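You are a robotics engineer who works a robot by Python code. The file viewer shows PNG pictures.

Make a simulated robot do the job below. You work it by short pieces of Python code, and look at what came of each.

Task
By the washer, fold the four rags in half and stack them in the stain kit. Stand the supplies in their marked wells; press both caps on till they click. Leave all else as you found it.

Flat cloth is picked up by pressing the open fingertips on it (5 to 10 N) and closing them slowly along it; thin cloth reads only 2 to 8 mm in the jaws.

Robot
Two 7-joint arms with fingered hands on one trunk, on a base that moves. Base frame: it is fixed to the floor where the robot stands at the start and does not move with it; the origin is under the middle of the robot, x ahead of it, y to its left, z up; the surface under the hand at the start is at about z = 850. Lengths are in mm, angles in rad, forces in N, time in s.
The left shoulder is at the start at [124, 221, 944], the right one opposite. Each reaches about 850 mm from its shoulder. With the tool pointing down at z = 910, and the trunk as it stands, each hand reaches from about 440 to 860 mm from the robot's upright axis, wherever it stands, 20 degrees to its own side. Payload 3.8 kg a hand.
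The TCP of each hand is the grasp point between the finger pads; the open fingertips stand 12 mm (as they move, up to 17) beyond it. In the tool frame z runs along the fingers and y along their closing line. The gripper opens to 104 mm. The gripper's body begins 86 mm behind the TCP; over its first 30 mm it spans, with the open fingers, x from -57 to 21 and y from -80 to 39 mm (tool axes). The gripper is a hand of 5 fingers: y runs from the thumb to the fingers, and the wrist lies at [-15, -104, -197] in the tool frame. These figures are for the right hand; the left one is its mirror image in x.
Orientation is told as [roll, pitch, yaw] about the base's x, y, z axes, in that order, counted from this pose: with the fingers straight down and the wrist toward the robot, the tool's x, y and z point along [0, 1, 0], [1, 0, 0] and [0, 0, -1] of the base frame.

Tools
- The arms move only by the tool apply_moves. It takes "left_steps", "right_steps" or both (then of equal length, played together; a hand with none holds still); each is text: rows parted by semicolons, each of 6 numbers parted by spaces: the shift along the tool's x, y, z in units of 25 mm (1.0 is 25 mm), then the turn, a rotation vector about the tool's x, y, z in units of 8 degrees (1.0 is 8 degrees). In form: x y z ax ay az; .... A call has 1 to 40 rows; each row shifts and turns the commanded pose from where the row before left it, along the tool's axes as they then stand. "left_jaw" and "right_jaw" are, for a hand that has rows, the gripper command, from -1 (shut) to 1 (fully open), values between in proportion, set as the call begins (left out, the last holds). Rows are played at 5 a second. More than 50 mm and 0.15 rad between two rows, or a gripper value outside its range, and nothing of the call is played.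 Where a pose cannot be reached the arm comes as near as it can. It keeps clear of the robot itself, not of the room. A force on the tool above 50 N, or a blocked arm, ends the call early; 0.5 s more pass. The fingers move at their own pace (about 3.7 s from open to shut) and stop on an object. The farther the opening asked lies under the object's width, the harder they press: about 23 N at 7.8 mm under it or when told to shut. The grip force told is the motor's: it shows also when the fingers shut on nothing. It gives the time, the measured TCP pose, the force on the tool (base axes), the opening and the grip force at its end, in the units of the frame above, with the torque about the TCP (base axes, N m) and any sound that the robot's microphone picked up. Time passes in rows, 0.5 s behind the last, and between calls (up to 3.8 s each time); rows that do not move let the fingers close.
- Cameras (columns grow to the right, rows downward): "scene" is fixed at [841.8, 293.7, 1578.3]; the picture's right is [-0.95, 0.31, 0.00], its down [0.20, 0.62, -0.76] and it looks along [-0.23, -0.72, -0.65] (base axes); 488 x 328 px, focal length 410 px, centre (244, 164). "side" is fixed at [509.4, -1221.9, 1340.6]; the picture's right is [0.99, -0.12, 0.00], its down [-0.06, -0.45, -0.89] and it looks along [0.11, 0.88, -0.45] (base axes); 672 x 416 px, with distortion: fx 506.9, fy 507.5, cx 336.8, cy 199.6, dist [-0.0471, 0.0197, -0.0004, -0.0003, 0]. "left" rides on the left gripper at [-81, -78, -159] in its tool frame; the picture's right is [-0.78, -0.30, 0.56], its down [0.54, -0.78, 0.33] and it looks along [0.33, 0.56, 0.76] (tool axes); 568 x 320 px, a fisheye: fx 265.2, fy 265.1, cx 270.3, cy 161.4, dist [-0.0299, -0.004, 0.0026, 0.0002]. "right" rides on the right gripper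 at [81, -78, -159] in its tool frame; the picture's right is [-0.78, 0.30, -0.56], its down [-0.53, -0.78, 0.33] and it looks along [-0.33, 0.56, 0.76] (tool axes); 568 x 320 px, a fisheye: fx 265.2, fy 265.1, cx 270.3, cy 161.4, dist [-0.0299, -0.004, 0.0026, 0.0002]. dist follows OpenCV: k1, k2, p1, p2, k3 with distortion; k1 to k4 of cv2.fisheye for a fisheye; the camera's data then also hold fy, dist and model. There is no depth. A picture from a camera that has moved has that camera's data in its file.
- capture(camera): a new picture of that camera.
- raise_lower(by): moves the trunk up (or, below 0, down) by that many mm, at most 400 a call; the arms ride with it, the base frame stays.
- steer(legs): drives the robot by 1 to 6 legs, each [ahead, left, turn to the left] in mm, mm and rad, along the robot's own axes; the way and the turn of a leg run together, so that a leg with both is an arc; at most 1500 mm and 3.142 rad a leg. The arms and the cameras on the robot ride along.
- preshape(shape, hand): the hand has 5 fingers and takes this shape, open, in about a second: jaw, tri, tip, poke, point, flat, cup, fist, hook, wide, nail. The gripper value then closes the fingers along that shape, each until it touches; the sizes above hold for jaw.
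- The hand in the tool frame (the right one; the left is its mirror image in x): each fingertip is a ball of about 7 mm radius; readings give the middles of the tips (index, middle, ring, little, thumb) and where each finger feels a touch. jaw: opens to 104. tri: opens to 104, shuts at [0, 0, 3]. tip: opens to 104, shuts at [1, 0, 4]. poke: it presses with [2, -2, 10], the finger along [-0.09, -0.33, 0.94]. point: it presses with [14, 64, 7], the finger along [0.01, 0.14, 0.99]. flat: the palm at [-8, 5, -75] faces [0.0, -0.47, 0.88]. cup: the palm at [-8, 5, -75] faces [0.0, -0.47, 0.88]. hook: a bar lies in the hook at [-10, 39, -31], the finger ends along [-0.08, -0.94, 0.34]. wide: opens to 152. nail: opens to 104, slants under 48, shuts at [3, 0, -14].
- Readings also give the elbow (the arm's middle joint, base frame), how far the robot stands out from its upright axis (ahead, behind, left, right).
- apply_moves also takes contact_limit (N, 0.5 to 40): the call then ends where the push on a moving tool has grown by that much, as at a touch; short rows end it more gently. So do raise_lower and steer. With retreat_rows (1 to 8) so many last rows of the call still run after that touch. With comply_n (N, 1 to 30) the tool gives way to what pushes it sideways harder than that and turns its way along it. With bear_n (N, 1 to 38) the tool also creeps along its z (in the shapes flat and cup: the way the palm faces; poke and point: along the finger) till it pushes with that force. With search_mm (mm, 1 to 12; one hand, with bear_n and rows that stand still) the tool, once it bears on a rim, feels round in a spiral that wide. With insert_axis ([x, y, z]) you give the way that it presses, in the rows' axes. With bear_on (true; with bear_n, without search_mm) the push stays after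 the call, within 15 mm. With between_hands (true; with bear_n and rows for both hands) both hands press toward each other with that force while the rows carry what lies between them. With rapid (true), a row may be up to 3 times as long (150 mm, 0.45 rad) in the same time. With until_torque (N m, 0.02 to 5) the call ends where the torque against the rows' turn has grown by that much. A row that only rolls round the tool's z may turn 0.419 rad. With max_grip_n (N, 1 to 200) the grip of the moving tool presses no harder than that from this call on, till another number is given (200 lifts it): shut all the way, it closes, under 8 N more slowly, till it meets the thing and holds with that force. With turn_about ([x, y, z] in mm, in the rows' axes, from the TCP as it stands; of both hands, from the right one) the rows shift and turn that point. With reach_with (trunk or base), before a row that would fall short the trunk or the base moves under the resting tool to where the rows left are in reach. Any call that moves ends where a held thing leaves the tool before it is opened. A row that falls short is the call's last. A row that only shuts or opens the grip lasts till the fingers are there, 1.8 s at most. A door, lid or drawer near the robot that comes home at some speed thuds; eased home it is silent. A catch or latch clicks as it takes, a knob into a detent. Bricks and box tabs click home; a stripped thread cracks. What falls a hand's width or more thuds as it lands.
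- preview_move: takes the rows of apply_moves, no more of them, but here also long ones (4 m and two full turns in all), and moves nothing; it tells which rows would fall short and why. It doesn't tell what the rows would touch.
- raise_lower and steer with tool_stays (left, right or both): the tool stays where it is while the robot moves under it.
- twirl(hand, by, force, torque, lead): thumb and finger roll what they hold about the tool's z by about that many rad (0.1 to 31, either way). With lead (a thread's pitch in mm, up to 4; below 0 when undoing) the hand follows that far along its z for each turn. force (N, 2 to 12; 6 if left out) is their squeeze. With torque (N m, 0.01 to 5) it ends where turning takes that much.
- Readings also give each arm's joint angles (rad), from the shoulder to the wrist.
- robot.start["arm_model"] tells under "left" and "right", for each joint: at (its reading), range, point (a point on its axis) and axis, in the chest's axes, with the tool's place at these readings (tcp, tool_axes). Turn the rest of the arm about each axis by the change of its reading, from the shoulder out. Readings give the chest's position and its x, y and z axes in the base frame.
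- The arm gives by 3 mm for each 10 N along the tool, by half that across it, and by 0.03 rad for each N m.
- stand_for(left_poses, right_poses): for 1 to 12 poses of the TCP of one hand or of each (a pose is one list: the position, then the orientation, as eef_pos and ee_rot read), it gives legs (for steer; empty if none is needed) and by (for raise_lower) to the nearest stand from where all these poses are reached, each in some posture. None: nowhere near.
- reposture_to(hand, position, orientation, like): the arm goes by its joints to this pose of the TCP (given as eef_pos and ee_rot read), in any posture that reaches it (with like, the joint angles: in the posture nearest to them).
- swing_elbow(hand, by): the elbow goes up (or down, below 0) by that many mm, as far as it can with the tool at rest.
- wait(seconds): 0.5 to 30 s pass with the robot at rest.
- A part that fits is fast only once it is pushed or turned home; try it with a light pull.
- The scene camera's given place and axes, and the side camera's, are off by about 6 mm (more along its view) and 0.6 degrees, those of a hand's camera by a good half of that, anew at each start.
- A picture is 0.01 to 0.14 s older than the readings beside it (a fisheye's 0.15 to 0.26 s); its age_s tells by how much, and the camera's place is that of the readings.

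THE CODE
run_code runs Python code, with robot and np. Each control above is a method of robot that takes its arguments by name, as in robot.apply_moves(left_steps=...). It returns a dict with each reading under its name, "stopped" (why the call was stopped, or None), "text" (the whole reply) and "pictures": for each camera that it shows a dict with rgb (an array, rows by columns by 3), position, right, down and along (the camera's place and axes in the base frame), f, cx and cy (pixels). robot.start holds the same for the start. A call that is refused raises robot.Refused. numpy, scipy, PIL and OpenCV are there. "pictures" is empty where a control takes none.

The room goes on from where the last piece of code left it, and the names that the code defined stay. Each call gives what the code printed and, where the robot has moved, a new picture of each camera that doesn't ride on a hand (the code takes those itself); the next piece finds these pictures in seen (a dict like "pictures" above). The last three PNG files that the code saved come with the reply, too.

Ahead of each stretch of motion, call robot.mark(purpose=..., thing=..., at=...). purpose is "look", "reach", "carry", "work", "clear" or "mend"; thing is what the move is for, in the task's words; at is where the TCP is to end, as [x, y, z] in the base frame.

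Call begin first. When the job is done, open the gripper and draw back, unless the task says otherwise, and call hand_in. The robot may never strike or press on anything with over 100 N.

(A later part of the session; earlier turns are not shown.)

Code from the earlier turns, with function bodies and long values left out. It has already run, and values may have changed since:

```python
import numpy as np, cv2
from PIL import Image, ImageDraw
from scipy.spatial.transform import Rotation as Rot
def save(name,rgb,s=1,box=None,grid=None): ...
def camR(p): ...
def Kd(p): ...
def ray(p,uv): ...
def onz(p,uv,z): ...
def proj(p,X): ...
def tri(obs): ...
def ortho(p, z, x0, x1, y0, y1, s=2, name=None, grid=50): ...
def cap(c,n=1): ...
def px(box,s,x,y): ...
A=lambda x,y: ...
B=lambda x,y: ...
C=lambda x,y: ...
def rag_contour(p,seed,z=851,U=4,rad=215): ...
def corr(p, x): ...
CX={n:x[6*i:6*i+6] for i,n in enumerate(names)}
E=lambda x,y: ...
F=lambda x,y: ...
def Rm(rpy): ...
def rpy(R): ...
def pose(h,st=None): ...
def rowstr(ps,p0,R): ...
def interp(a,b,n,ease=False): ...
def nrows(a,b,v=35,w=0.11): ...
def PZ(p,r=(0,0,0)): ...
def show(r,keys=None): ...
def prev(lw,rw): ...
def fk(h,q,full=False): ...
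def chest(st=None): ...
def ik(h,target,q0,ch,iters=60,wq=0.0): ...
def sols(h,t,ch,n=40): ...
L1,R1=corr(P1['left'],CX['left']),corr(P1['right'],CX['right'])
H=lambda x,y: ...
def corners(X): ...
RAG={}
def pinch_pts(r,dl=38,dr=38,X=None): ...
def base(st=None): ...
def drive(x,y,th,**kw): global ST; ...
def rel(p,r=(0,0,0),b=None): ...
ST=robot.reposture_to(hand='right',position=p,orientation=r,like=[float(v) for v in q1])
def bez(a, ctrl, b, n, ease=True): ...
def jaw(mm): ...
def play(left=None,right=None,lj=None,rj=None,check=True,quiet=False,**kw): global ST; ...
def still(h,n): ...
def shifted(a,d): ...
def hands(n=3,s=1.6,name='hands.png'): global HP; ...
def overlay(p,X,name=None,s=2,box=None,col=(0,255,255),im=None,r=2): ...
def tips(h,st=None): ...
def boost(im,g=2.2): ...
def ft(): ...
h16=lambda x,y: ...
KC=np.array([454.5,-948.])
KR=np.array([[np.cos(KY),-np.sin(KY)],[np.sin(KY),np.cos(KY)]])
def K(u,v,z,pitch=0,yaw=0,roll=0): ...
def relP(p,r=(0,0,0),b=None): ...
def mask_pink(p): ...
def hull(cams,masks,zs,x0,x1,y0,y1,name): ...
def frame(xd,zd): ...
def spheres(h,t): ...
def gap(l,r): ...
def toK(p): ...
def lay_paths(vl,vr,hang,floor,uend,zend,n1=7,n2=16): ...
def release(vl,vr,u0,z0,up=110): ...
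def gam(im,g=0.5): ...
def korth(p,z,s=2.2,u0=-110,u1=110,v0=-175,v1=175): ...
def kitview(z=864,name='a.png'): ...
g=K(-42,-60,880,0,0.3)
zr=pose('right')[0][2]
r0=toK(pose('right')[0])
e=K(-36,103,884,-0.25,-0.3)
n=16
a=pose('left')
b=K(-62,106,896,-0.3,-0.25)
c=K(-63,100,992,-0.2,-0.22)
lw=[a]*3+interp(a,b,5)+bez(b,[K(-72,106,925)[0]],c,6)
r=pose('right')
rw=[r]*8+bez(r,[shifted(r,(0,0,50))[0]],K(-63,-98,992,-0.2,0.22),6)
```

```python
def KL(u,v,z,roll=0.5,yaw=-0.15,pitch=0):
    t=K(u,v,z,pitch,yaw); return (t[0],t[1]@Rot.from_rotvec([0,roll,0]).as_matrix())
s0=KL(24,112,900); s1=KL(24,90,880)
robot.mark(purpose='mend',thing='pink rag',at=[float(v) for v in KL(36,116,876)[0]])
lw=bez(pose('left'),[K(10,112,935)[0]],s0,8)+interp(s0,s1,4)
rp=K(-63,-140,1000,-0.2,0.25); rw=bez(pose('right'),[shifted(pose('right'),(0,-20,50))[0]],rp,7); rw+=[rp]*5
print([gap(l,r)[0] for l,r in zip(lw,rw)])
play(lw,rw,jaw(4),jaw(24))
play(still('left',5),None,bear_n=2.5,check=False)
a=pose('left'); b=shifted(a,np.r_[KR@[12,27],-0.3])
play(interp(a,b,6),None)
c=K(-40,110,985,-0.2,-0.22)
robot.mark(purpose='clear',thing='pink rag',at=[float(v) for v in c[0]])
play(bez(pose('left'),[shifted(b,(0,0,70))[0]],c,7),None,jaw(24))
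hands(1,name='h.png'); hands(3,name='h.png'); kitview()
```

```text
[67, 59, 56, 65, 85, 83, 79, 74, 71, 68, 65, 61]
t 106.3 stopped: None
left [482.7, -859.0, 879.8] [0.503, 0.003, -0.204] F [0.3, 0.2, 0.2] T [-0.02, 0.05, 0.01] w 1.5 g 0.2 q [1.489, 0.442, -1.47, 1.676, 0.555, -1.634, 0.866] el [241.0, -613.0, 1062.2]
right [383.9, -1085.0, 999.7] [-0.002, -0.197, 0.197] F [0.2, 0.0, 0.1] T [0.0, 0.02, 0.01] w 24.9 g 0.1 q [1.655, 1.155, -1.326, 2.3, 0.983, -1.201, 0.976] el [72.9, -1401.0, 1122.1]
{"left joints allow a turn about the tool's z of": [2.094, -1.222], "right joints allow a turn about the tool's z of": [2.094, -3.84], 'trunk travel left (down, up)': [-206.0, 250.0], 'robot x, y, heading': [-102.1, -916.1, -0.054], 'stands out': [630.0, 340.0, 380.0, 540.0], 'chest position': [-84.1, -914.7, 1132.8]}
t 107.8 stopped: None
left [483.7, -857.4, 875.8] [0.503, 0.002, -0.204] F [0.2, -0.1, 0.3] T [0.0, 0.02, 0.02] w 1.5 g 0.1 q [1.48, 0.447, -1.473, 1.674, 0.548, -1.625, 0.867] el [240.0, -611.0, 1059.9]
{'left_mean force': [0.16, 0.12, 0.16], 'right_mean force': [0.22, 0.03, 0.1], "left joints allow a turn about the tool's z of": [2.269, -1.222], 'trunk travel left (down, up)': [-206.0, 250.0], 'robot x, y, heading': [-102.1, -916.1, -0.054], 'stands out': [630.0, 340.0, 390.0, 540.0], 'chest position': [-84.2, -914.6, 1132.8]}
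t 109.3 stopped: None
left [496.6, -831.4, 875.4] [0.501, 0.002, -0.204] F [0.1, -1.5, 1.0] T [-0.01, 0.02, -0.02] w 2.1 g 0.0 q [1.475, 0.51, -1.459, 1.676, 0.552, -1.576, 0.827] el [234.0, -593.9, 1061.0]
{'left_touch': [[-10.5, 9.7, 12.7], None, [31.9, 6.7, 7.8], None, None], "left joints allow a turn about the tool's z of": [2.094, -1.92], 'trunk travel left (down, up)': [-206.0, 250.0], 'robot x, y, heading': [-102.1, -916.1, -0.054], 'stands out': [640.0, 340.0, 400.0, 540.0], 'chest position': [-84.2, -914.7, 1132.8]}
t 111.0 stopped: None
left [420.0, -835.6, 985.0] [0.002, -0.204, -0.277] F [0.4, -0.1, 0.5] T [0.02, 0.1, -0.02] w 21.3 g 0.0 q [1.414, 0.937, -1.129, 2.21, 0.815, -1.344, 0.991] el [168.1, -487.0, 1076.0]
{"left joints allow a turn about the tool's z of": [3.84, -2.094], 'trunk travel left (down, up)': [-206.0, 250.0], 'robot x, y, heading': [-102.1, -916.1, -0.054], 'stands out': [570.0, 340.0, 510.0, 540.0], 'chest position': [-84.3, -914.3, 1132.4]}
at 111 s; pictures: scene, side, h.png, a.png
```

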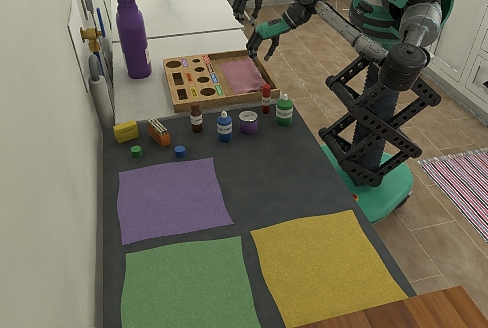

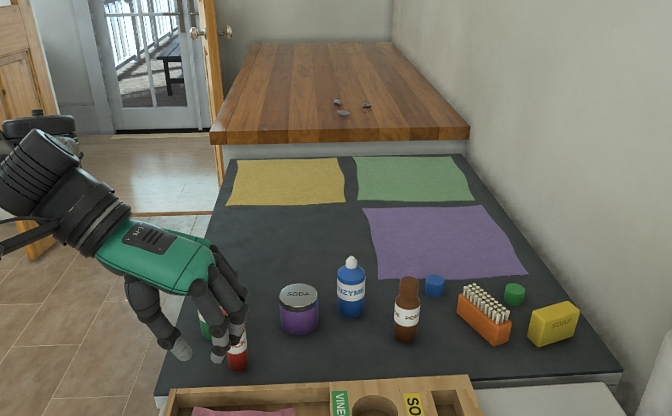

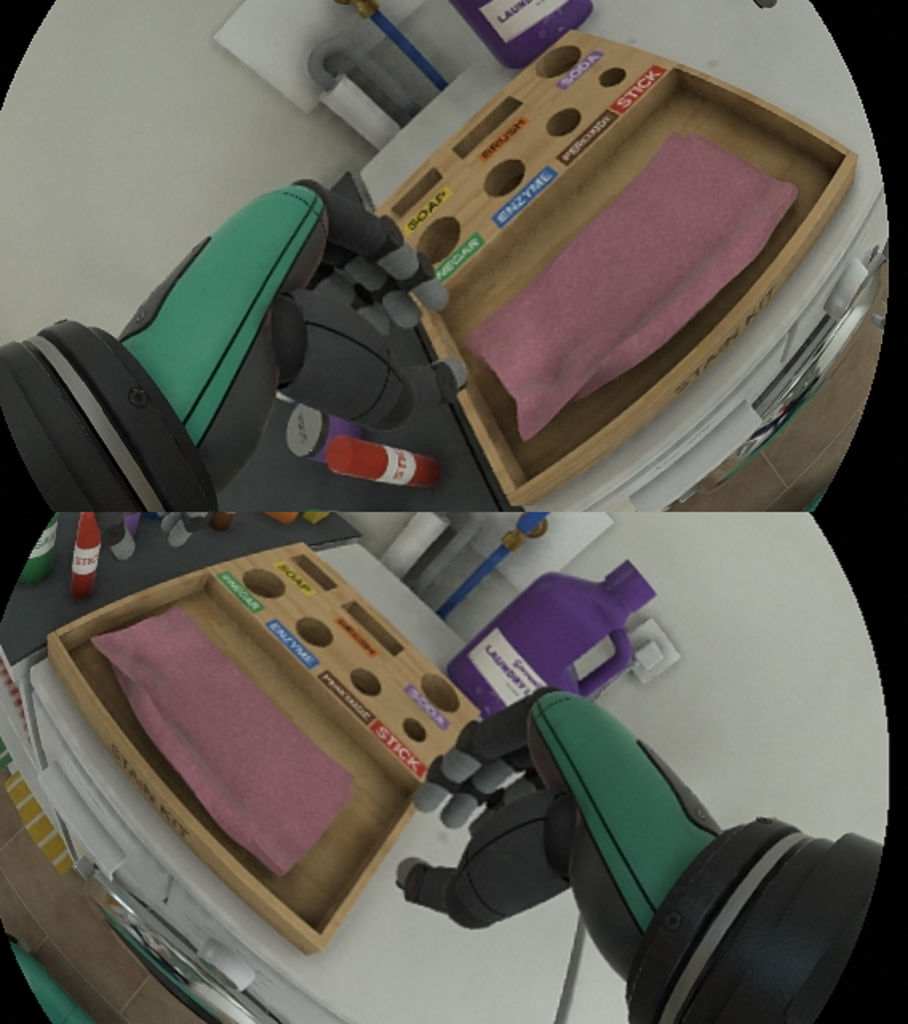

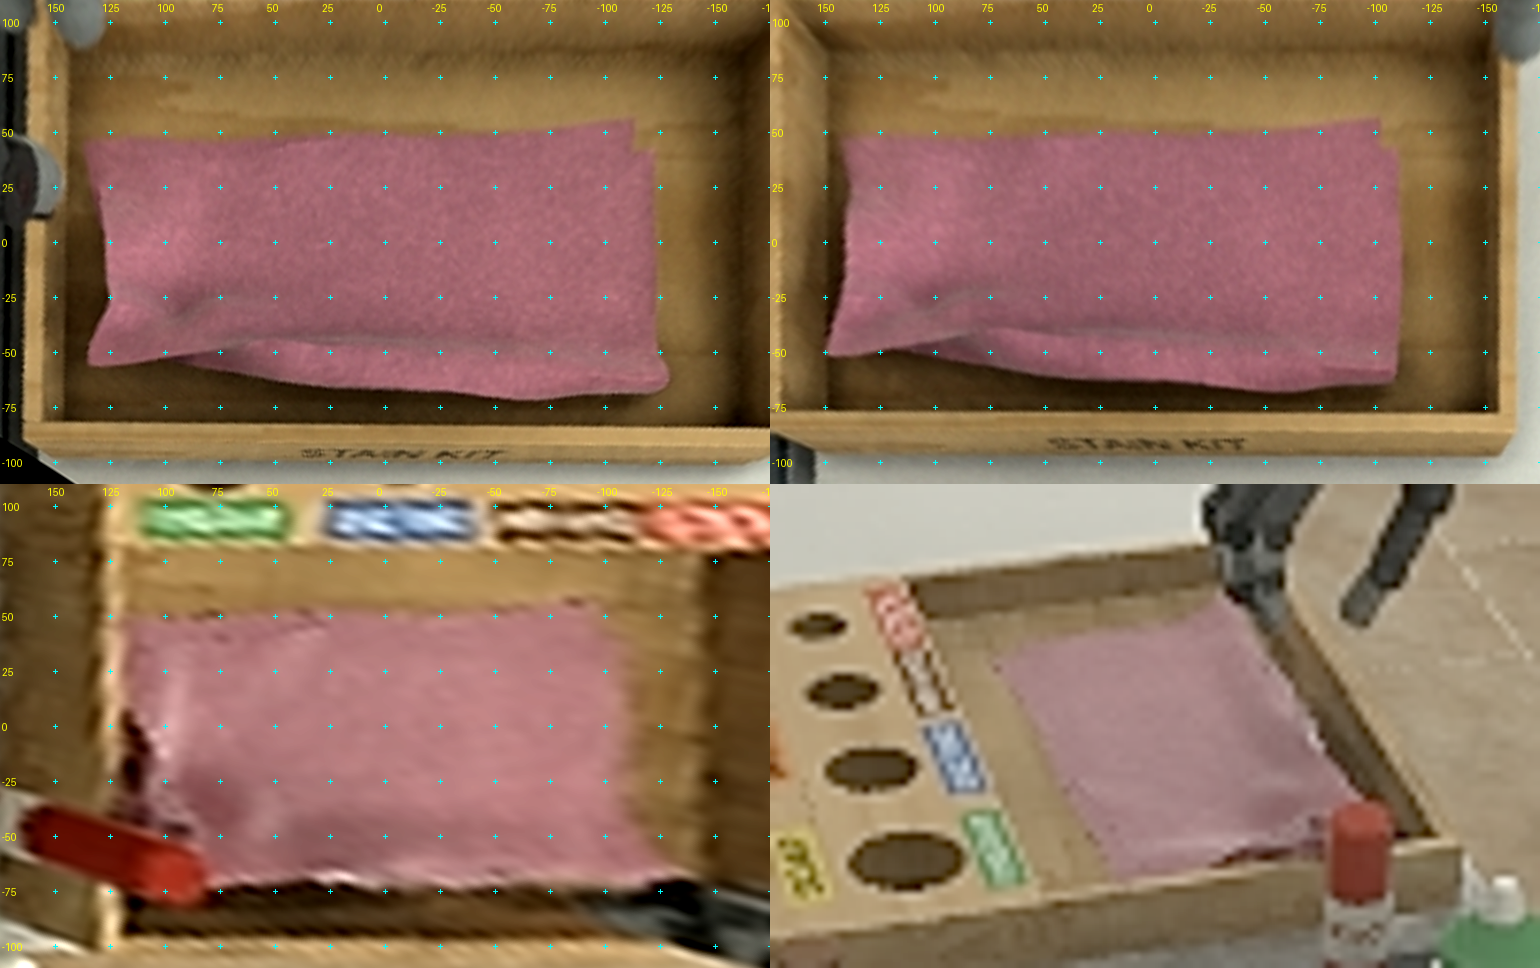

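```python
def capf(c,n):
    ps=[robot.capture(camera=c)['pictures'][c] for i in range(n)]
    p=dict(ps[-1]); p['rgb']=np.mean([q['rgb'].astype(np.float32) for q in ps],0); return corr(p,CX[c])
def stretch(p,box,s,lo=None,hi=None):
    a=p['rgb'][box[1]:box[3],box[0]:box[2]].astype(np.float32); a=cv2.resize(a,None,fx=s,fy=s,interpolation=cv2.INTER_CUBIC)
    g=a.mean(2); lo=lo or np.percentile(g,3); hi=hi or np.percentile(g,99.5)
    return np.clip((a-g[...,None])*1.0+((g-lo)/(hi-lo)*255)[...,None],0,255).astype(np.uint8)
fl,fr,fd,fs=capf('left',20),capf('right',20),capf('side',10),capf('scene',30)
a=stretch(fl,(285,160,385,280),8,70,115); b=stretch(fr,(50,45,160,165),8,70,120)
Image.fromarray(np.hstack([a,b])).save('a.png')
a=stretch(fd,(180,390,310,416),10); b=stretch(fs,(218,68,283,100),20,60,135)
Image.fromarray(np.vstack([a,b])).save('b.png')
```

```text
at 111 s; pictures: a.png, b.png
```

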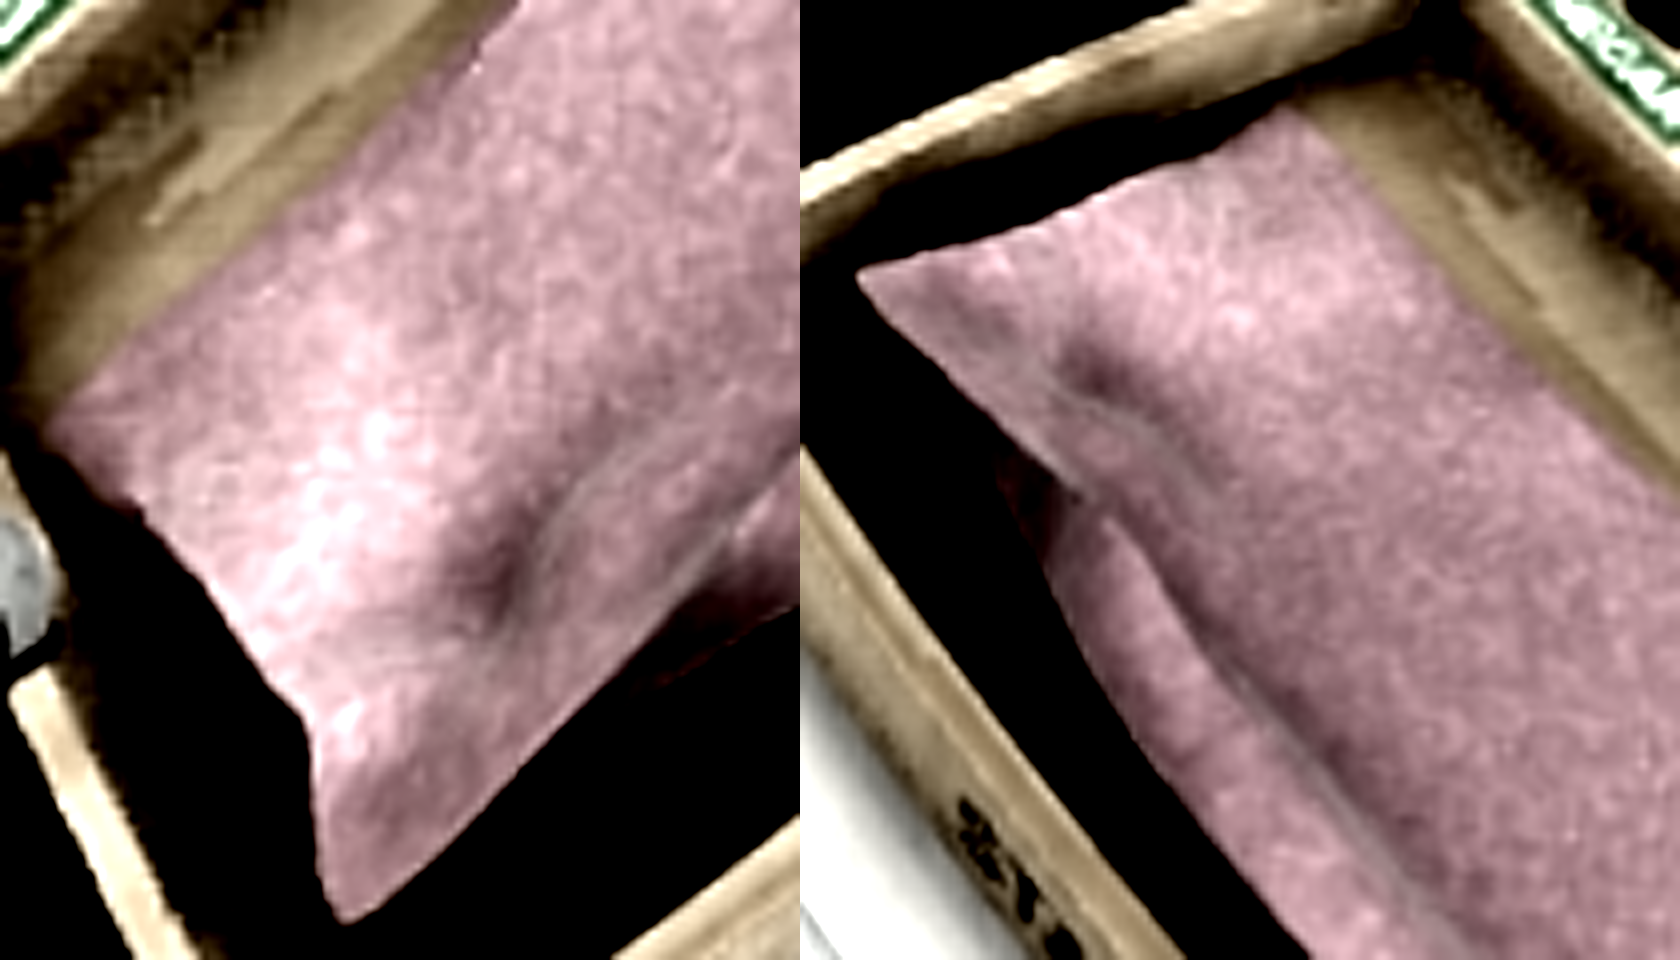

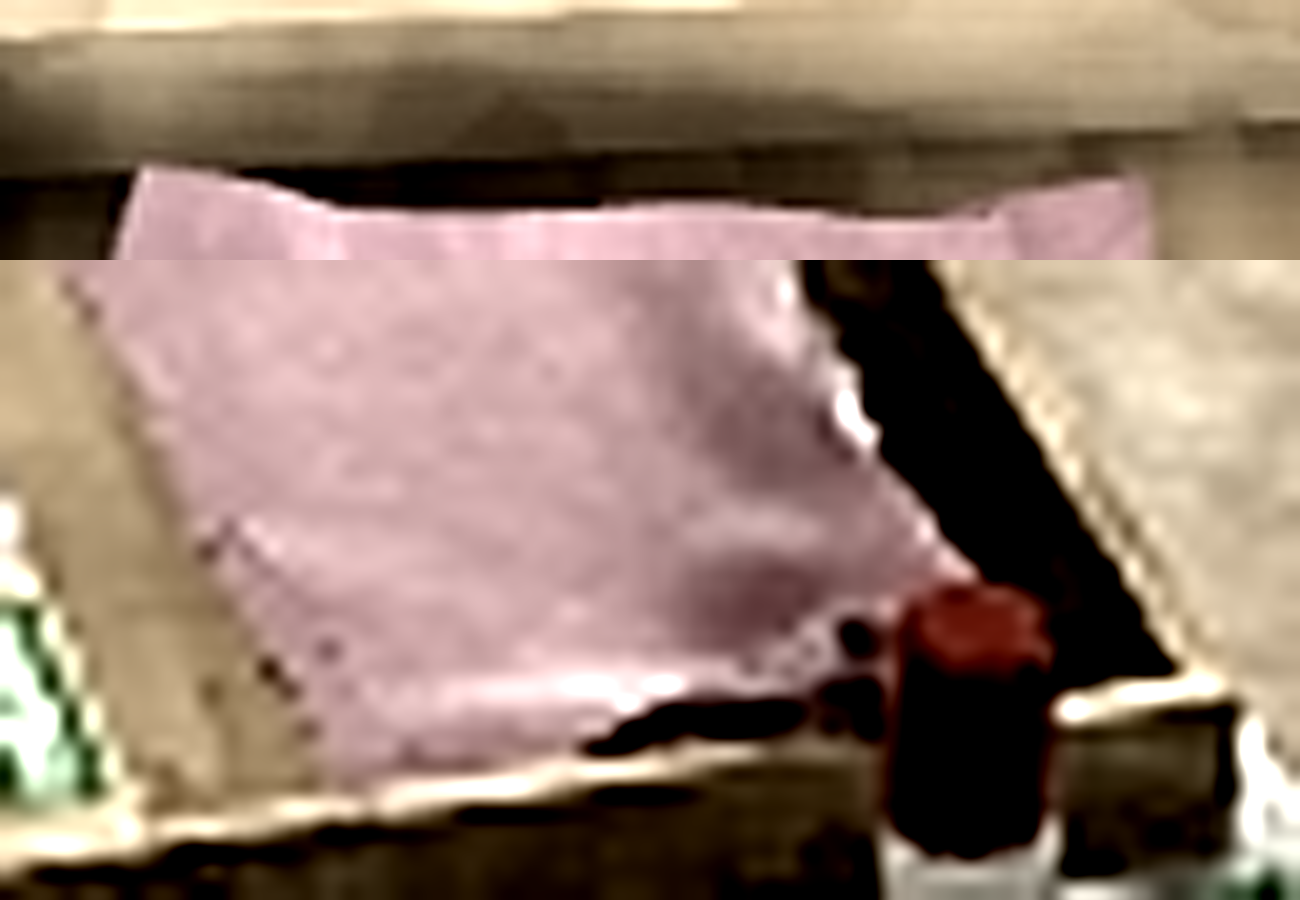

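```python
print('base front',onz(R1,[(0,187),(15,195),(30,207),(48,222),(62,236),(78,262)],230).round())
(pl,pr),yw=pinch_pts('purple',29,29,X=np.vstack(RAG['purple'][:2]))
robot.mark(purpose='reach',thing='purple rag',at=[float(pr[0]),float(pr[1]),862])
drive(52,-398,-0.06); show(ST)
YW=0.12
gl,gr=PZ((*pl,872),(0,0,yw-YW)),PZ((*pr,872),(0,0,yw+YW))
print(gap(gl,gr))
lw=bez(pose('left'),[(pl[0]-30,pl[1],990),(*pl,940)],gl,13); rw=bez(pose('right'),[(pr[0]-30,pr[1],1010),(*pr,940)],gr,13)
play(lw,rw,jaw(68),jaw(68)); ft()
hands(2,name='h.png')
X=np.vstack(RAG['purple'][1:2])[::20]; X=np.c_[X,np.full(len(X),851)]
Image.fromarray(np.vstack([np.array(overlay(corr(HP[h],CX[h]),X,s=1.6)) for h in ('left','right')])).save('h.png')
```

```text
base front [[ 212.  182.  230.]
 [ 233.   95.  230.]
 [ 238.    5.  230.]
 [ 238.  -98.  230.]
 [ 226. -178.  230.]
 [ 174. -283.  230.]]
purple [ 799.17 -349.94] near/far -120.9332377762795 127.87844692063715
purple [ 787.33 -537.06] near/far -122.49590322547255 125.31231841632311
t 114.6 stopped: None
left [574.5, -311.7, 984.0] [0.001, -0.201, -0.278] F [0.2, 0.4, 0.4] T [-0.03, 0.06, -0.04] w 21.3 g 0.1 q [1.414, 0.937, -1.131, 2.208, 0.815, -1.346, 0.99] el [321.2, 35.9, 1075.9]
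right [537.9, -560.0, 999.4] [0.0, -0.199, 0.197] F [0.1, 0.2, 0.3] T [-0.02, 0.04, 0.01] w 24.9 g 0.0 q [1.655, 1.155, -1.326, 2.3, 0.983, -1.197, 0.977] el [225.9, -877.0, 1121.1]
{'trunk travel left (down, up)': [-206.0, 250.0], 'robot x, y, heading': [52.7, -390.1, -0.057], 'stands out': [570.0, 330.0, 510.0, 540.0], 'chest position': [70.1, -390.2, 1132.3]}
(-3, (np.int64(0), np.int64(0)))
t 117.7 stopped: None
left [800.2, -350.4, 872.1] [0.0, -0.002, -0.183] F [0.2, 0.0, 0.5] T [0.01, 0.05, -0.01] w 69.9 g 0.2 q [1.492, 0.18, -1.189, 0.747, 0.894, -1.019, 0.454] el [408.1, -162.9, 1067.1]
right [787.5, -538.4, 872.7] [0.002, -0.003, 0.061] F [0.2, 0.2, 0.2] T [-0.02, 0.04, -0.01] w 66.9 g 0.1 q [1.571, 0.283, -1.412, 0.822, 1.08, -0.958, 0.511] el [377.8, -682.9, 1084.1]
{"left joints allow a turn about the tool's z of": [0.524, -0.698], "right joints allow a turn about the tool's z of": [0.698, -0.524], 'trunk travel left (down, up)': [-206.0, 250.0], 'robot x, y, heading': [52.6, -390.4, -0.057], 'stands out': [820.0, 330.0, 330.0, 350.0], 'chest position': [69.3, -391.2, 1132.8]}
['left_fingertips: [[-6.0, 40.3, 4.2], [11.0, 40.1, 4.4], [27.9, 41.3, -0.4], [42.7, 43.8, -13.4], [0.1, -41.6, 3.1]]', 'right_fingertips: [[5.9, 41.9, 4.7], [-10.6, 41.4, 3.9], [-26.6, 41.3, 0.8], [-44.0, 42.9, -12.8], [0.3, -42.0, 2.9]]']
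at 118 s; pictures: scene, side, h.png
```

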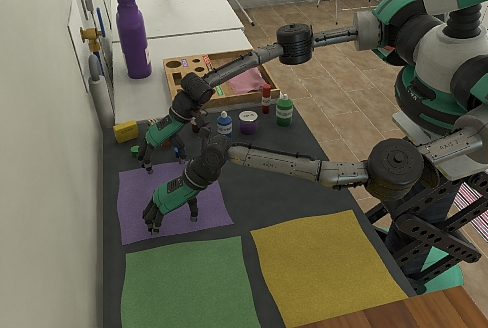

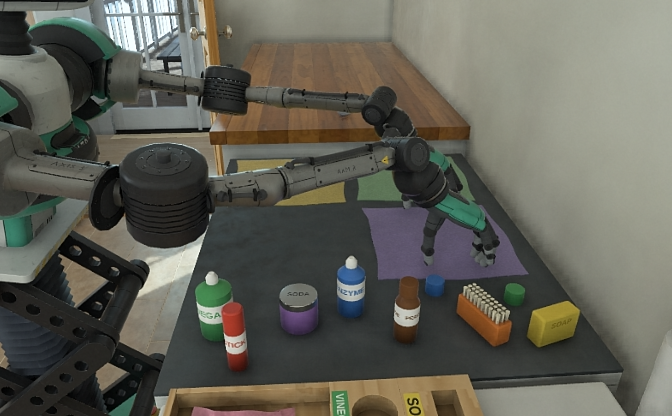

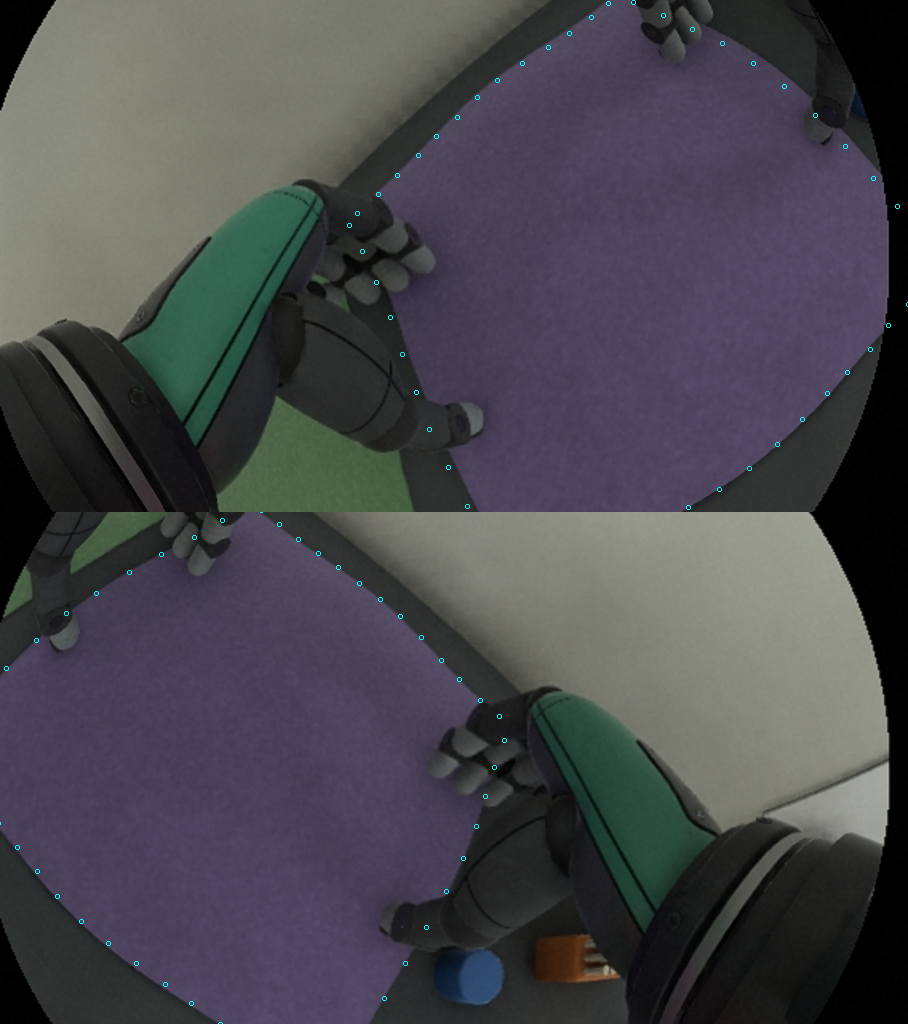

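```python
def press(z=864.5,n=6,f=5.5):
    W=[]
    for h in ('left','right'):
        a=pose(h); g=(np.r_[a[0][:2],z],Rm([0,0.003,rpy(a[1])[2]])); W.append(interp(a,g,1)+[g]*n)
    play(W[0],W[1],bear_n=f,check=False)
robot.mark(purpose='work',thing='purple rag',at=[float(pr[0]),float(pr[1]),862])
press(); ft()
play(still('left',8),still('right',8),jaw(28),jaw(28),bear_n=5.5,check=False); ft()
hands(2,name='h.png')
o=[ortho(corr(HP[h],CX[h]),852,640,950,-610,-280,2) for h in ('left','right')]
o2=[ortho(corr(cap(h,3),CX[h]),852,640,950,-610,-280,2) for h in ('scene','side')]
Image.fromarray(boost(np.vstack([np.hstack(o),np.hstack(o2)]),1.6)).save('b.png')
```

```text
t 119.6 stopped: None
left [800.7, -350.9, 863.3] [0.001, -0.002, -0.185] F [2.4, -0.5, 4.7] T [0.01, -0.03, -0.02] w 61.5 g 0.5 q [1.482, 0.162, -1.189, 0.71, 0.89, -0.998, 0.44] el [407.8, -168.9, 1064.0]
right [787.6, -537.8, 861.5] [-0.002, 0.002, 0.056] F [-1.2, -0.1, 6.7] T [-0.06, 0.16, 0.03] w 64.2 g 4.4 q [1.555, 0.262, -1.412, 0.785, 1.073, -0.944, 0.504] el [379.0, -677.0, 1079.2]
{'left_mean force': [0.88, -0.08, 4.61], 'right_mean force': [-0.07, -0.04, 4.83], "left joints allow a turn about the tool's z of": [0.524, -0.524], "right joints allow a turn about the tool's z of": [0.698, -0.524], 'trunk travel left (down, up)': [-206.0, 250.0], 'robot x, y, heading': [52.6, -390.4, -0.057], 'stands out': [820.0, 330.0, 330.0, 340.0], 'chest position': [68.2, -391.1, 1132.9]}
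['left_fingertips: [[-6.7, 38.2, 3.9], [11.0, 38.8, 3.4], [28.3, 32.9, 0.3], [43.2, 34.7, -12.4], [0.7, -36.7, 3.4]]', 'right_fingertips: [[6.3, 36.2, 3.3], [-10.6, 41.4, 3.9], [-27.3, 36.4, 1.6], [-42.8, 38.6, -12.7], [-0.2, -39.0, 2.7]]']
t 120.9 stopped: stopped in row 3 (left hand): the held thing left the tool; the commanded pose is now the measured one
left [801.9, -350.9, 862.6] [0.0, -0.004, -0.183] F [0.3, -0.3, 0.8] T [0.02, 0.02, 0.01] w 25.5 g 23.2 q [1.482, 0.162, -1.187, 0.71, 0.89, -0.995, 0.442] el [407.9, -167.9, 1064.2]
right [788.6, -537.4, 860.7] [0.0, 0.0, 0.056] F [0.2, 0.4, 1.0] T [-0.04, 0.03, 0.0] w 19.5 g 21.8 q [1.553, 0.264, -1.412, 0.787, 1.072, -0.941, 0.506] el [378.9, -678.1, 1079.1]
{'left_mean force': [3.55, -0.74, 5.22], 'right_mean force': [2.39, 0.54, 3.9], "left joints allow a turn about the tool's z of": [0.524, -0.524], "right joints allow a turn about the tool's z of": [0.698, -0.524], 'trunk travel left (down, up)': [-206.0, 250.0], 'robot x, y, heading': [52.5, -390.4, -0.057], 'stands out': [810.0, 330.0, 330.0, 340.0], 'chest position': [69.3, -391.1, 1132.8], 'stopped in row 3 (left hand)': 'the held thing left the tool; the commanded pose is now the measured one'}
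['left_fingertips: [[-5.9, 19.1, 3.0], [11.0, 21.6, 3.0], [27.1, 20.0, -0.1], [42.7, 21.7, -11.8], [-1.2, -10.8, 1.4]]', 'right_fingertips: [[6.4, 13.7, 1.4], [-11.6, 13.8, 2.9], [-26.6, 15.1, -0.1], [-43.0, 17.2, -12.0], [2.9, -0.5, -3.3]]']
at 122 s; pictures: scene, side, h.png, b.png
```

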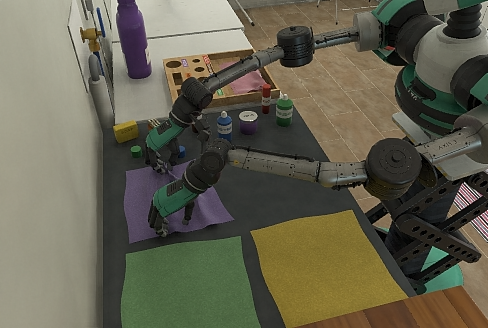

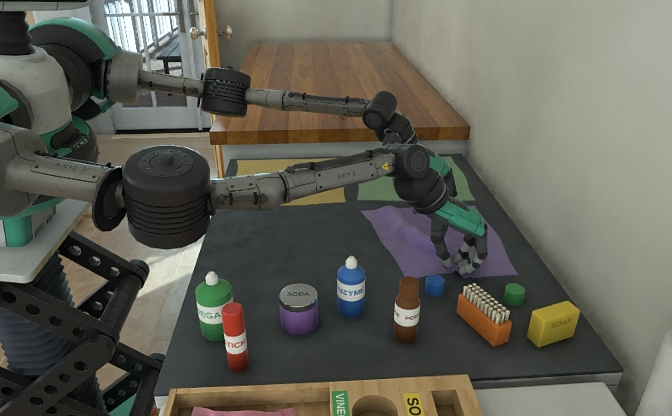

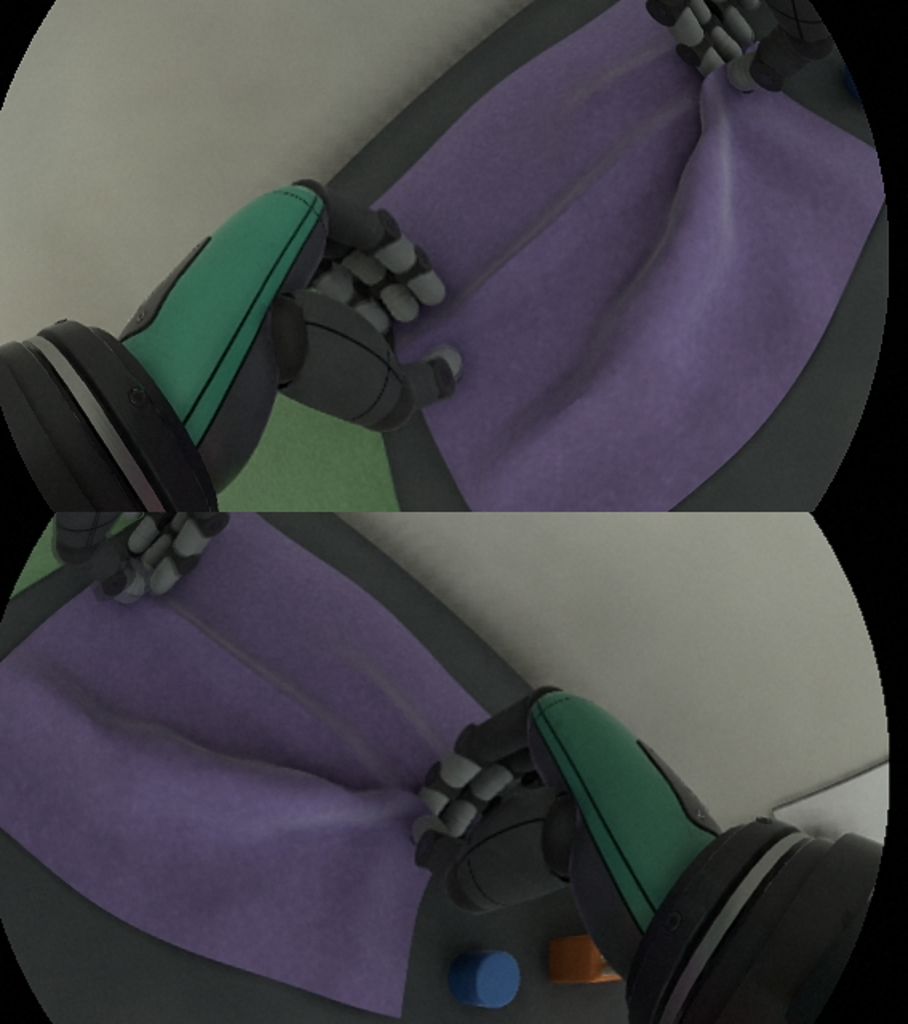

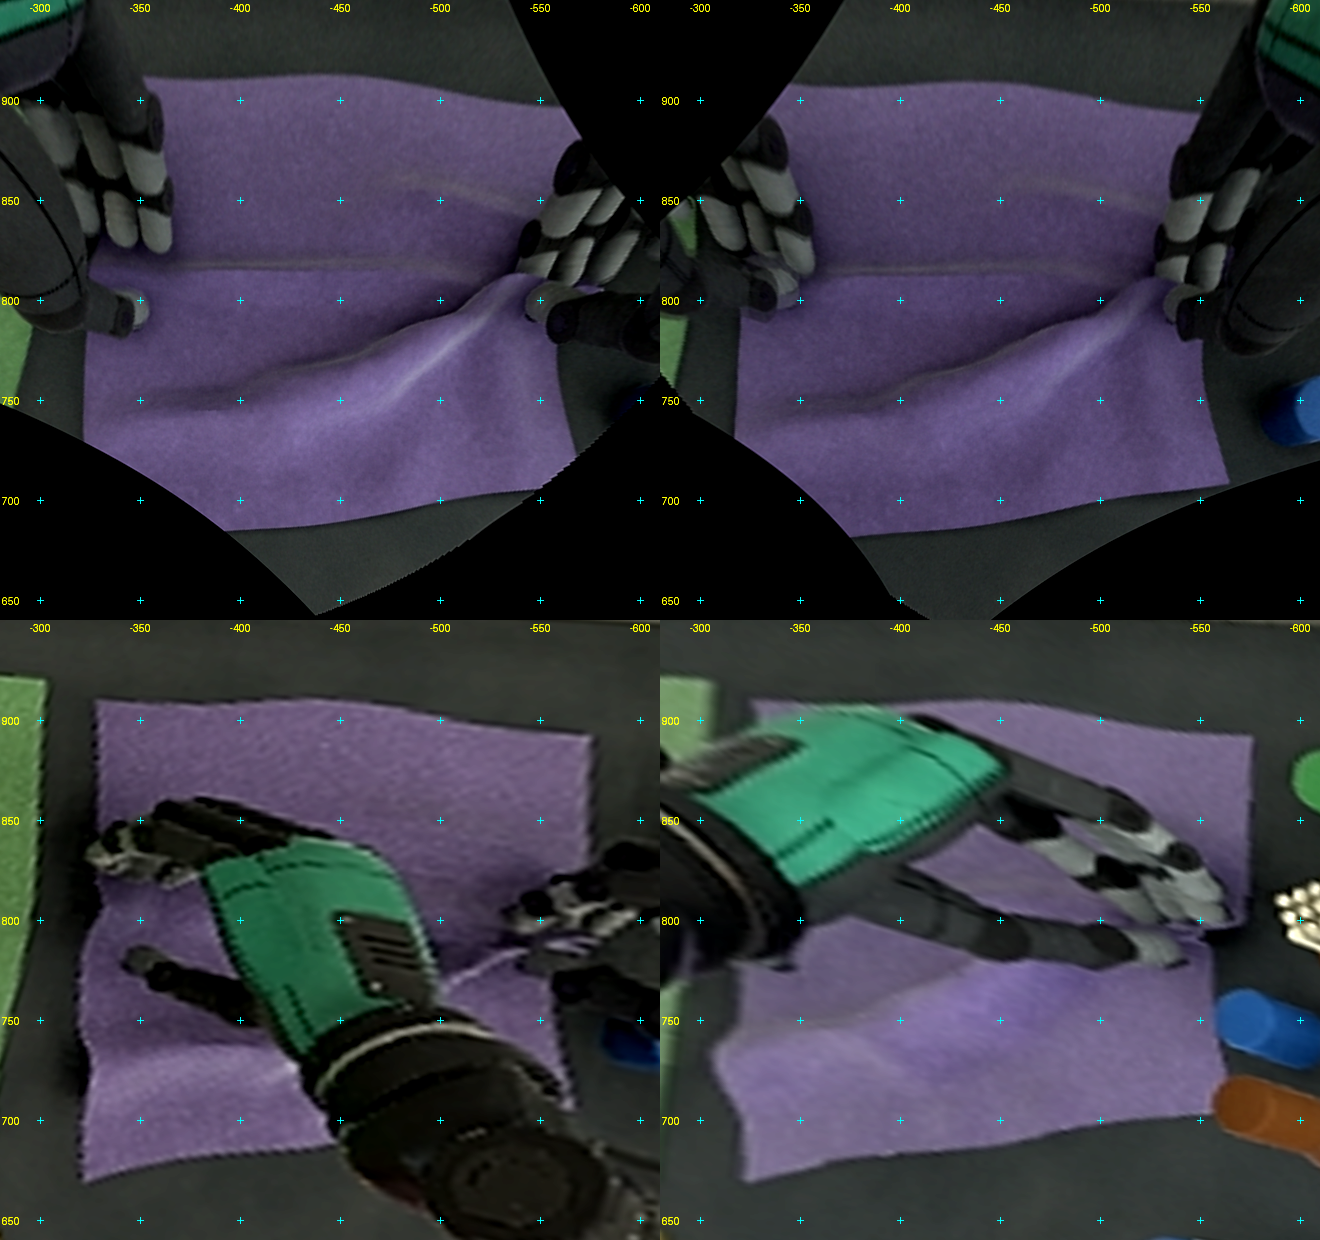

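```python
fl,fr,fd,fs=capf('left',10),capf('right',10),capf('side',10),capf('scene',15)
a=stretch(fl,(400,0,520,110),6); b=stretch(fr,(210,130,330,240),6)
c=stretch(fd,(425,232,497,298),10); d=stretch(fs,(130,145,202,211),10)
Image.fromarray(np.vstack([np.hstack([a,b]),np.hstack([c,d])])).save('a.png'); ft(); r=robot.capture(camera='side'); print(r['text'][:900])
```

```text
['left_fingertips: [[-5.9, 19.1, 3.0], [11.0, 21.6, 3.0], [27.1, 20.0, -0.1], [42.7, 21.7, -11.8], [-1.2, -10.8, 1.4]]', 'right_fingertips: [[6.4, 13.7, 1.4], [-11.6, 13.8, 2.9], [-26.6, 15.1, -0.1], [-43.0, 17.2, -12.0], [2.9, -0.5, -3.3]]']
taken
at 122 s; pictures: a.png
```

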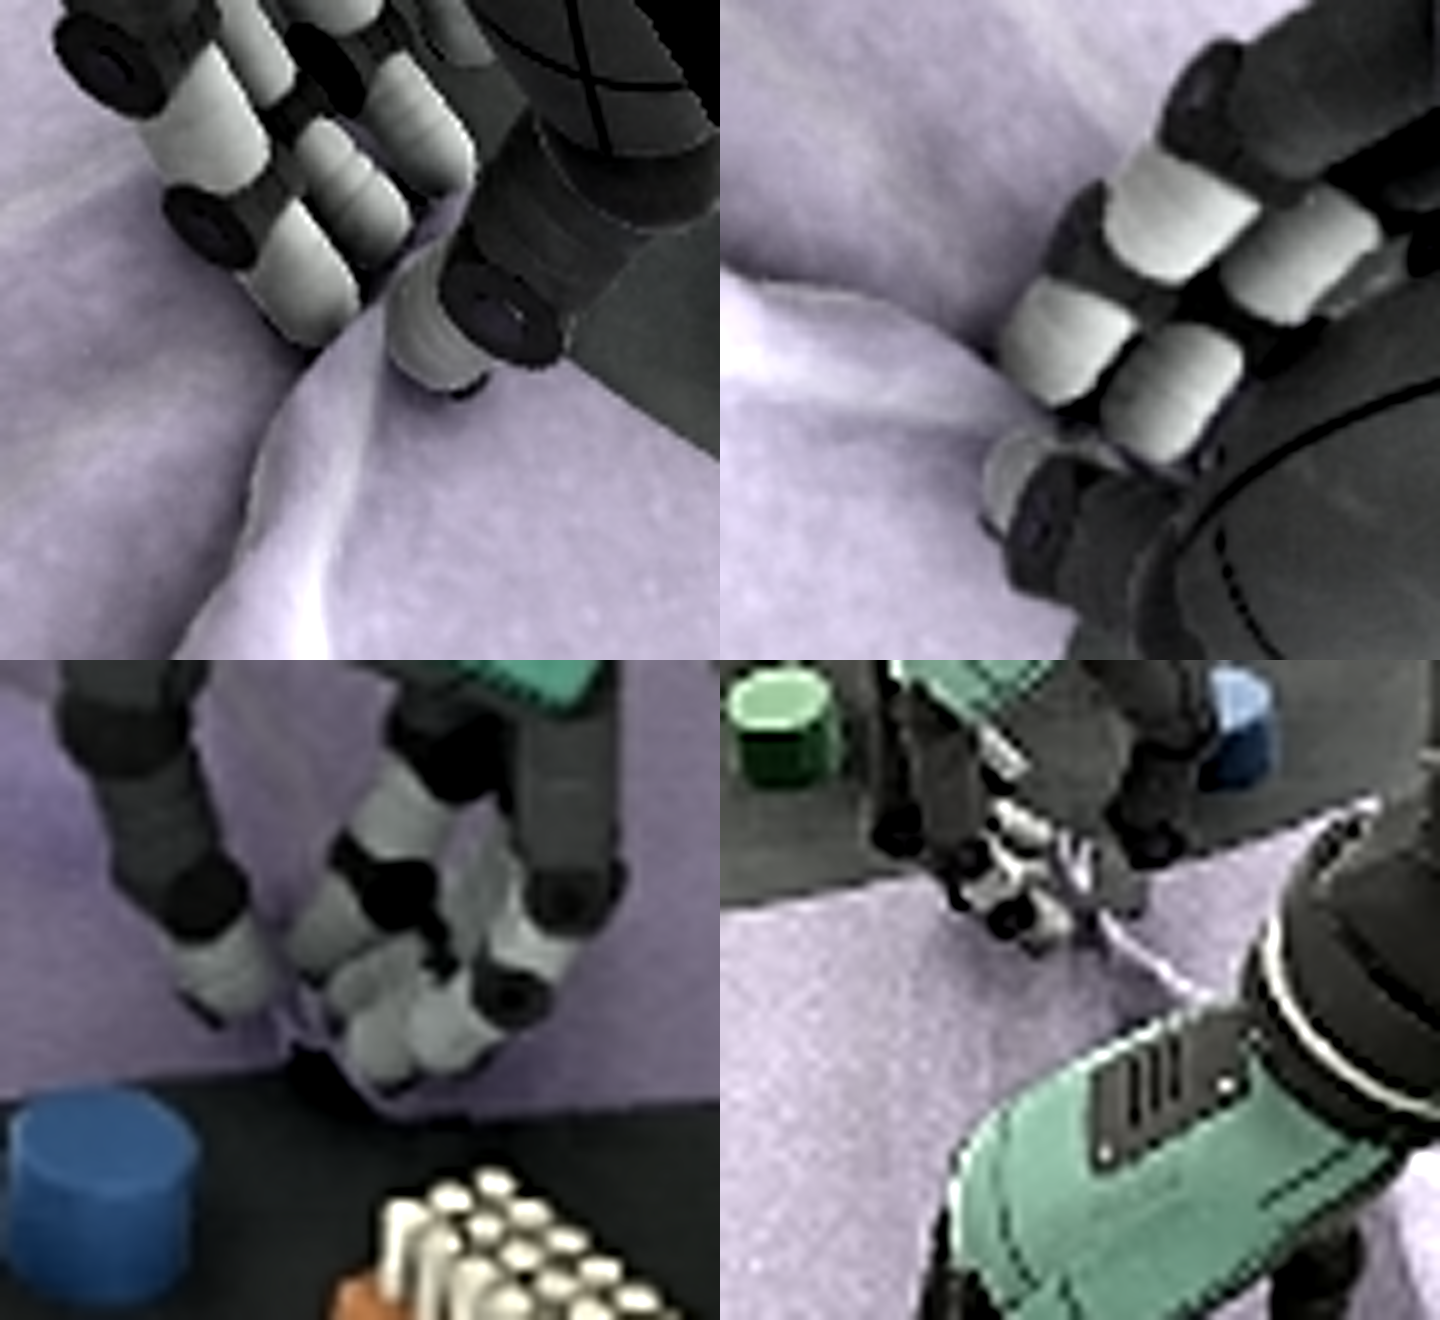

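```python
robot.mark(purpose='mend',thing='purple rag',at=[787,-353,862])
a=pose('left'); yl=yw-YW; up=shifted(a,(0,0,12)); g1=PZ((786,-353,878),(0,-0.01,yl)); g2=PZ((786,-353,865),(0,-0.01,yl))
lw=interp(a,up,2)+interp(up,g1,5)+interp(g1,g2,2)
play(lw,still('right',9),jaw(60),-1,check=False); ft()
play(still('left',6),None,bear_n=7,check=False); ft()
```

```text
t 124.2 stopped: None
left [786.0, -352.8, 863.7] [-0.002, -0.01, -0.183] F [0.2, 0.0, 0.4] T [0.02, 0.05, 0.01] w 60.0 g 0.0 q [1.447, 0.243, -1.189, 0.89, 0.845, -1.04, 0.532] el [403.9, -145.1, 1054.0]
right [789.0, -537.2, 861.4] [0.0, 0.0, 0.058] F [1.2, 0.9, 3.1] T [-0.04, 0.01, 0.01] w 2.7 g 23.1 q [1.555, 0.264, -1.41, 0.789, 1.072, -0.941, 0.506] el [378.9, -678.1, 1079.1]
{"left joints allow a turn about the tool's z of": [0.698, -0.873], "right joints allow a turn about the tool's z of": [0.698, -0.524], 'trunk travel left (down, up)': [-206.0, 250.0], 'robot x, y, heading': [52.6, -390.4, -0.057], 'stands out': [800.0, 330.0, 340.0, 340.0], 'chest position': [69.5, -390.9, 1132.8]}
['left_fingertips: [[-6.2, 37.1, 4.3], [10.9, 37.6, 3.6], [28.5, 37.5, 0.0], [41.9, 38.7, -12.9], [-0.4, -37.8, 3.2]]', 'right_fingertips: [[6.7, 8.7, 4.4], [-10.9, 8.7, 3.8], [-26.9, 2.5, 1.1], [-42.0, 4.3, -12.2], [1.3, -5.8, 1.9]]']
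t 125.6 stopped: None
left [786.0, -353.9, 863.0] [-0.002, -0.01, -0.185] F [0.5, 0.5, 7.9] T [0.1, 0.23, 0.02] w 61.2 g 0.1 q [1.445, 0.236, -1.187, 0.88, 0.845, -1.037, 0.527] el [404.1, -146.9, 1053.9]
{'left_mean force': [0.34, 0.33, 5.6], 'right_mean force': [1.77, 1.0, 2.81], "left joints allow a turn about the tool's z of": [0.698, -0.698], 'trunk travel left (down, up)': [-206.0, 250.0], 'robot x, y, heading': [52.6, -390.4, -0.057], 'stands out': [800.0, 330.0, 340.0, 340.0], 'chest position': [68.6, -391.0, 1132.8]}
['left_fingertips: [[-6.2, 37.1, 4.3], [10.8, 37.4, 4.4], [28.5, 37.5, 0.0], [41.9, 38.7, -12.9], [-0.4, -37.8, 3.2]]', 'right_fingertips: [[6.0, 8.0, 3.2], [-11.8, 8.8, 4.0], [-26.5, 2.3, 1.5], [-41.8, 3.3, -12.7], [1.4, -7.3, 3.0]]']
at 126 s; pictures: scene, side
```

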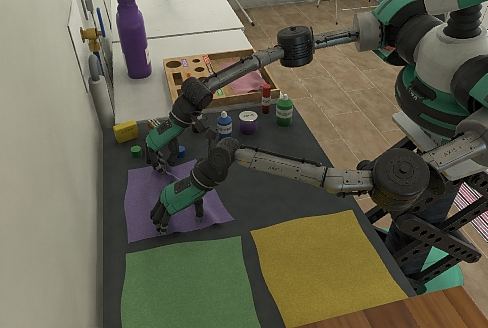

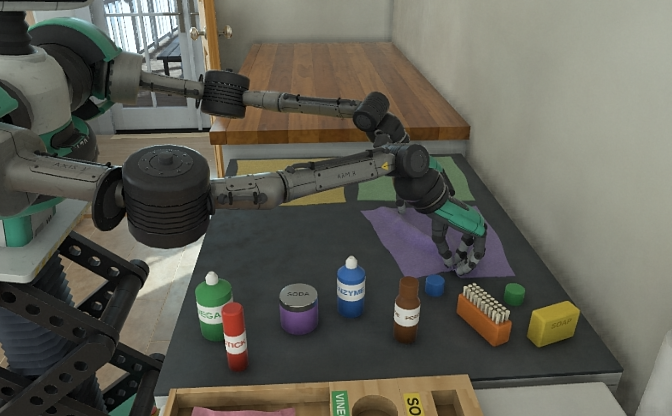

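```python
def bal(h,T0=0.05):
    F=np.array(ST[h+'_force']); T=np.array(ST[h+'_torque']); R=pose(h)[1]
    ty=T@R[:,0]-T0+ (F@R[:,1])*0.011   # torque about the tool's x, less the part from friction at the tips
    return F[2],-ty/max(F[2],1)*1000
def gather(hs,ops,f=7,n=4):
    for op in ops:
        W={}
        for h in hs:
            fz,rx=bal(h); half=ST[h+'_gripper_width']/2+7
            dp=float(np.clip(-(rx/half+0.15)*0.006,-0.007,0.007)) if fz>2 else 0
            a=pose(h); g=(a[0],a[1]@Rot.from_rotvec([dp,0,0]).as_matrix()); W[h]=[g]*n
        play(W.get('left'),W.get('right'),jaw(op) if 'left' in hs else None,jaw(op) if 'right' in hs else None,bear_n=f,check=False,quiet=True)
        print(op,ST['stopped'])
        for h in hs:
            t=ST[h+'_fingertips']; print('  ',h,'z',ST[h+'_eef_pos'][2],'p',ST[h+'_ee_rot'][1],'F',ST[h+'_force'],'bal %.1f %.0f'%bal(h),'w',ST[h+'_gripper_width'],'g',ST[h+'_grip_force'],'idx',t[0][1:],'mid',t[1][1:],'th',t[4][1:])
robot.mark(purpose='work',thing='purple rag',at=[786,-353,863])
print(bal('left'))
gather(['left'],[48,36,24])
hands(2,name='h.png')
def tableview(x0,x1,y0,y1):
    o=[ortho(corr(HP[h],CX[h]),852,x0,x1,y0,y1,2) for h in ('left','right')]
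    o2=[ortho(corr(cap(h,3),CX[h]),852,x0,x1,y0,y1,2) for h in ('scene','side')]
    Image.fromarray(boost(np.vstack([np.hstack(o),np.hstack(o2)]),1.6)).save('b.png')
tableview(640,950,-610,-280)
```

```text
(np.float64(7.9), np.float64(-25.27770038279565))
48 None
   left z 862.7 p -0.006 F [-2.2, 0.6, 5.4] bal 5.4 -26 w 46.8 g 18.8 idx [25.4, 3.1] mid [33.1, 3.0] th [-30.1, 3.0]
36 None
   left z 862.7 p -0.017 F [4.6, -1.0, 8.2] bal 8.2 14 w 26.1 g 0.7 idx [15.3, 4.2] mid [25.3, 4.0] th [-17.8, 1.6]
24 None
   left z 862.7 p -0.017 F [4.5, -1.3, 6.8] bal 6.8 22 w 25.2 g 3.1 idx [12.6, 3.0] mid [25.2, 3.9] th [-15.4, 2.4]
at 129 s; pictures: scene, side, h.png, b.png
```

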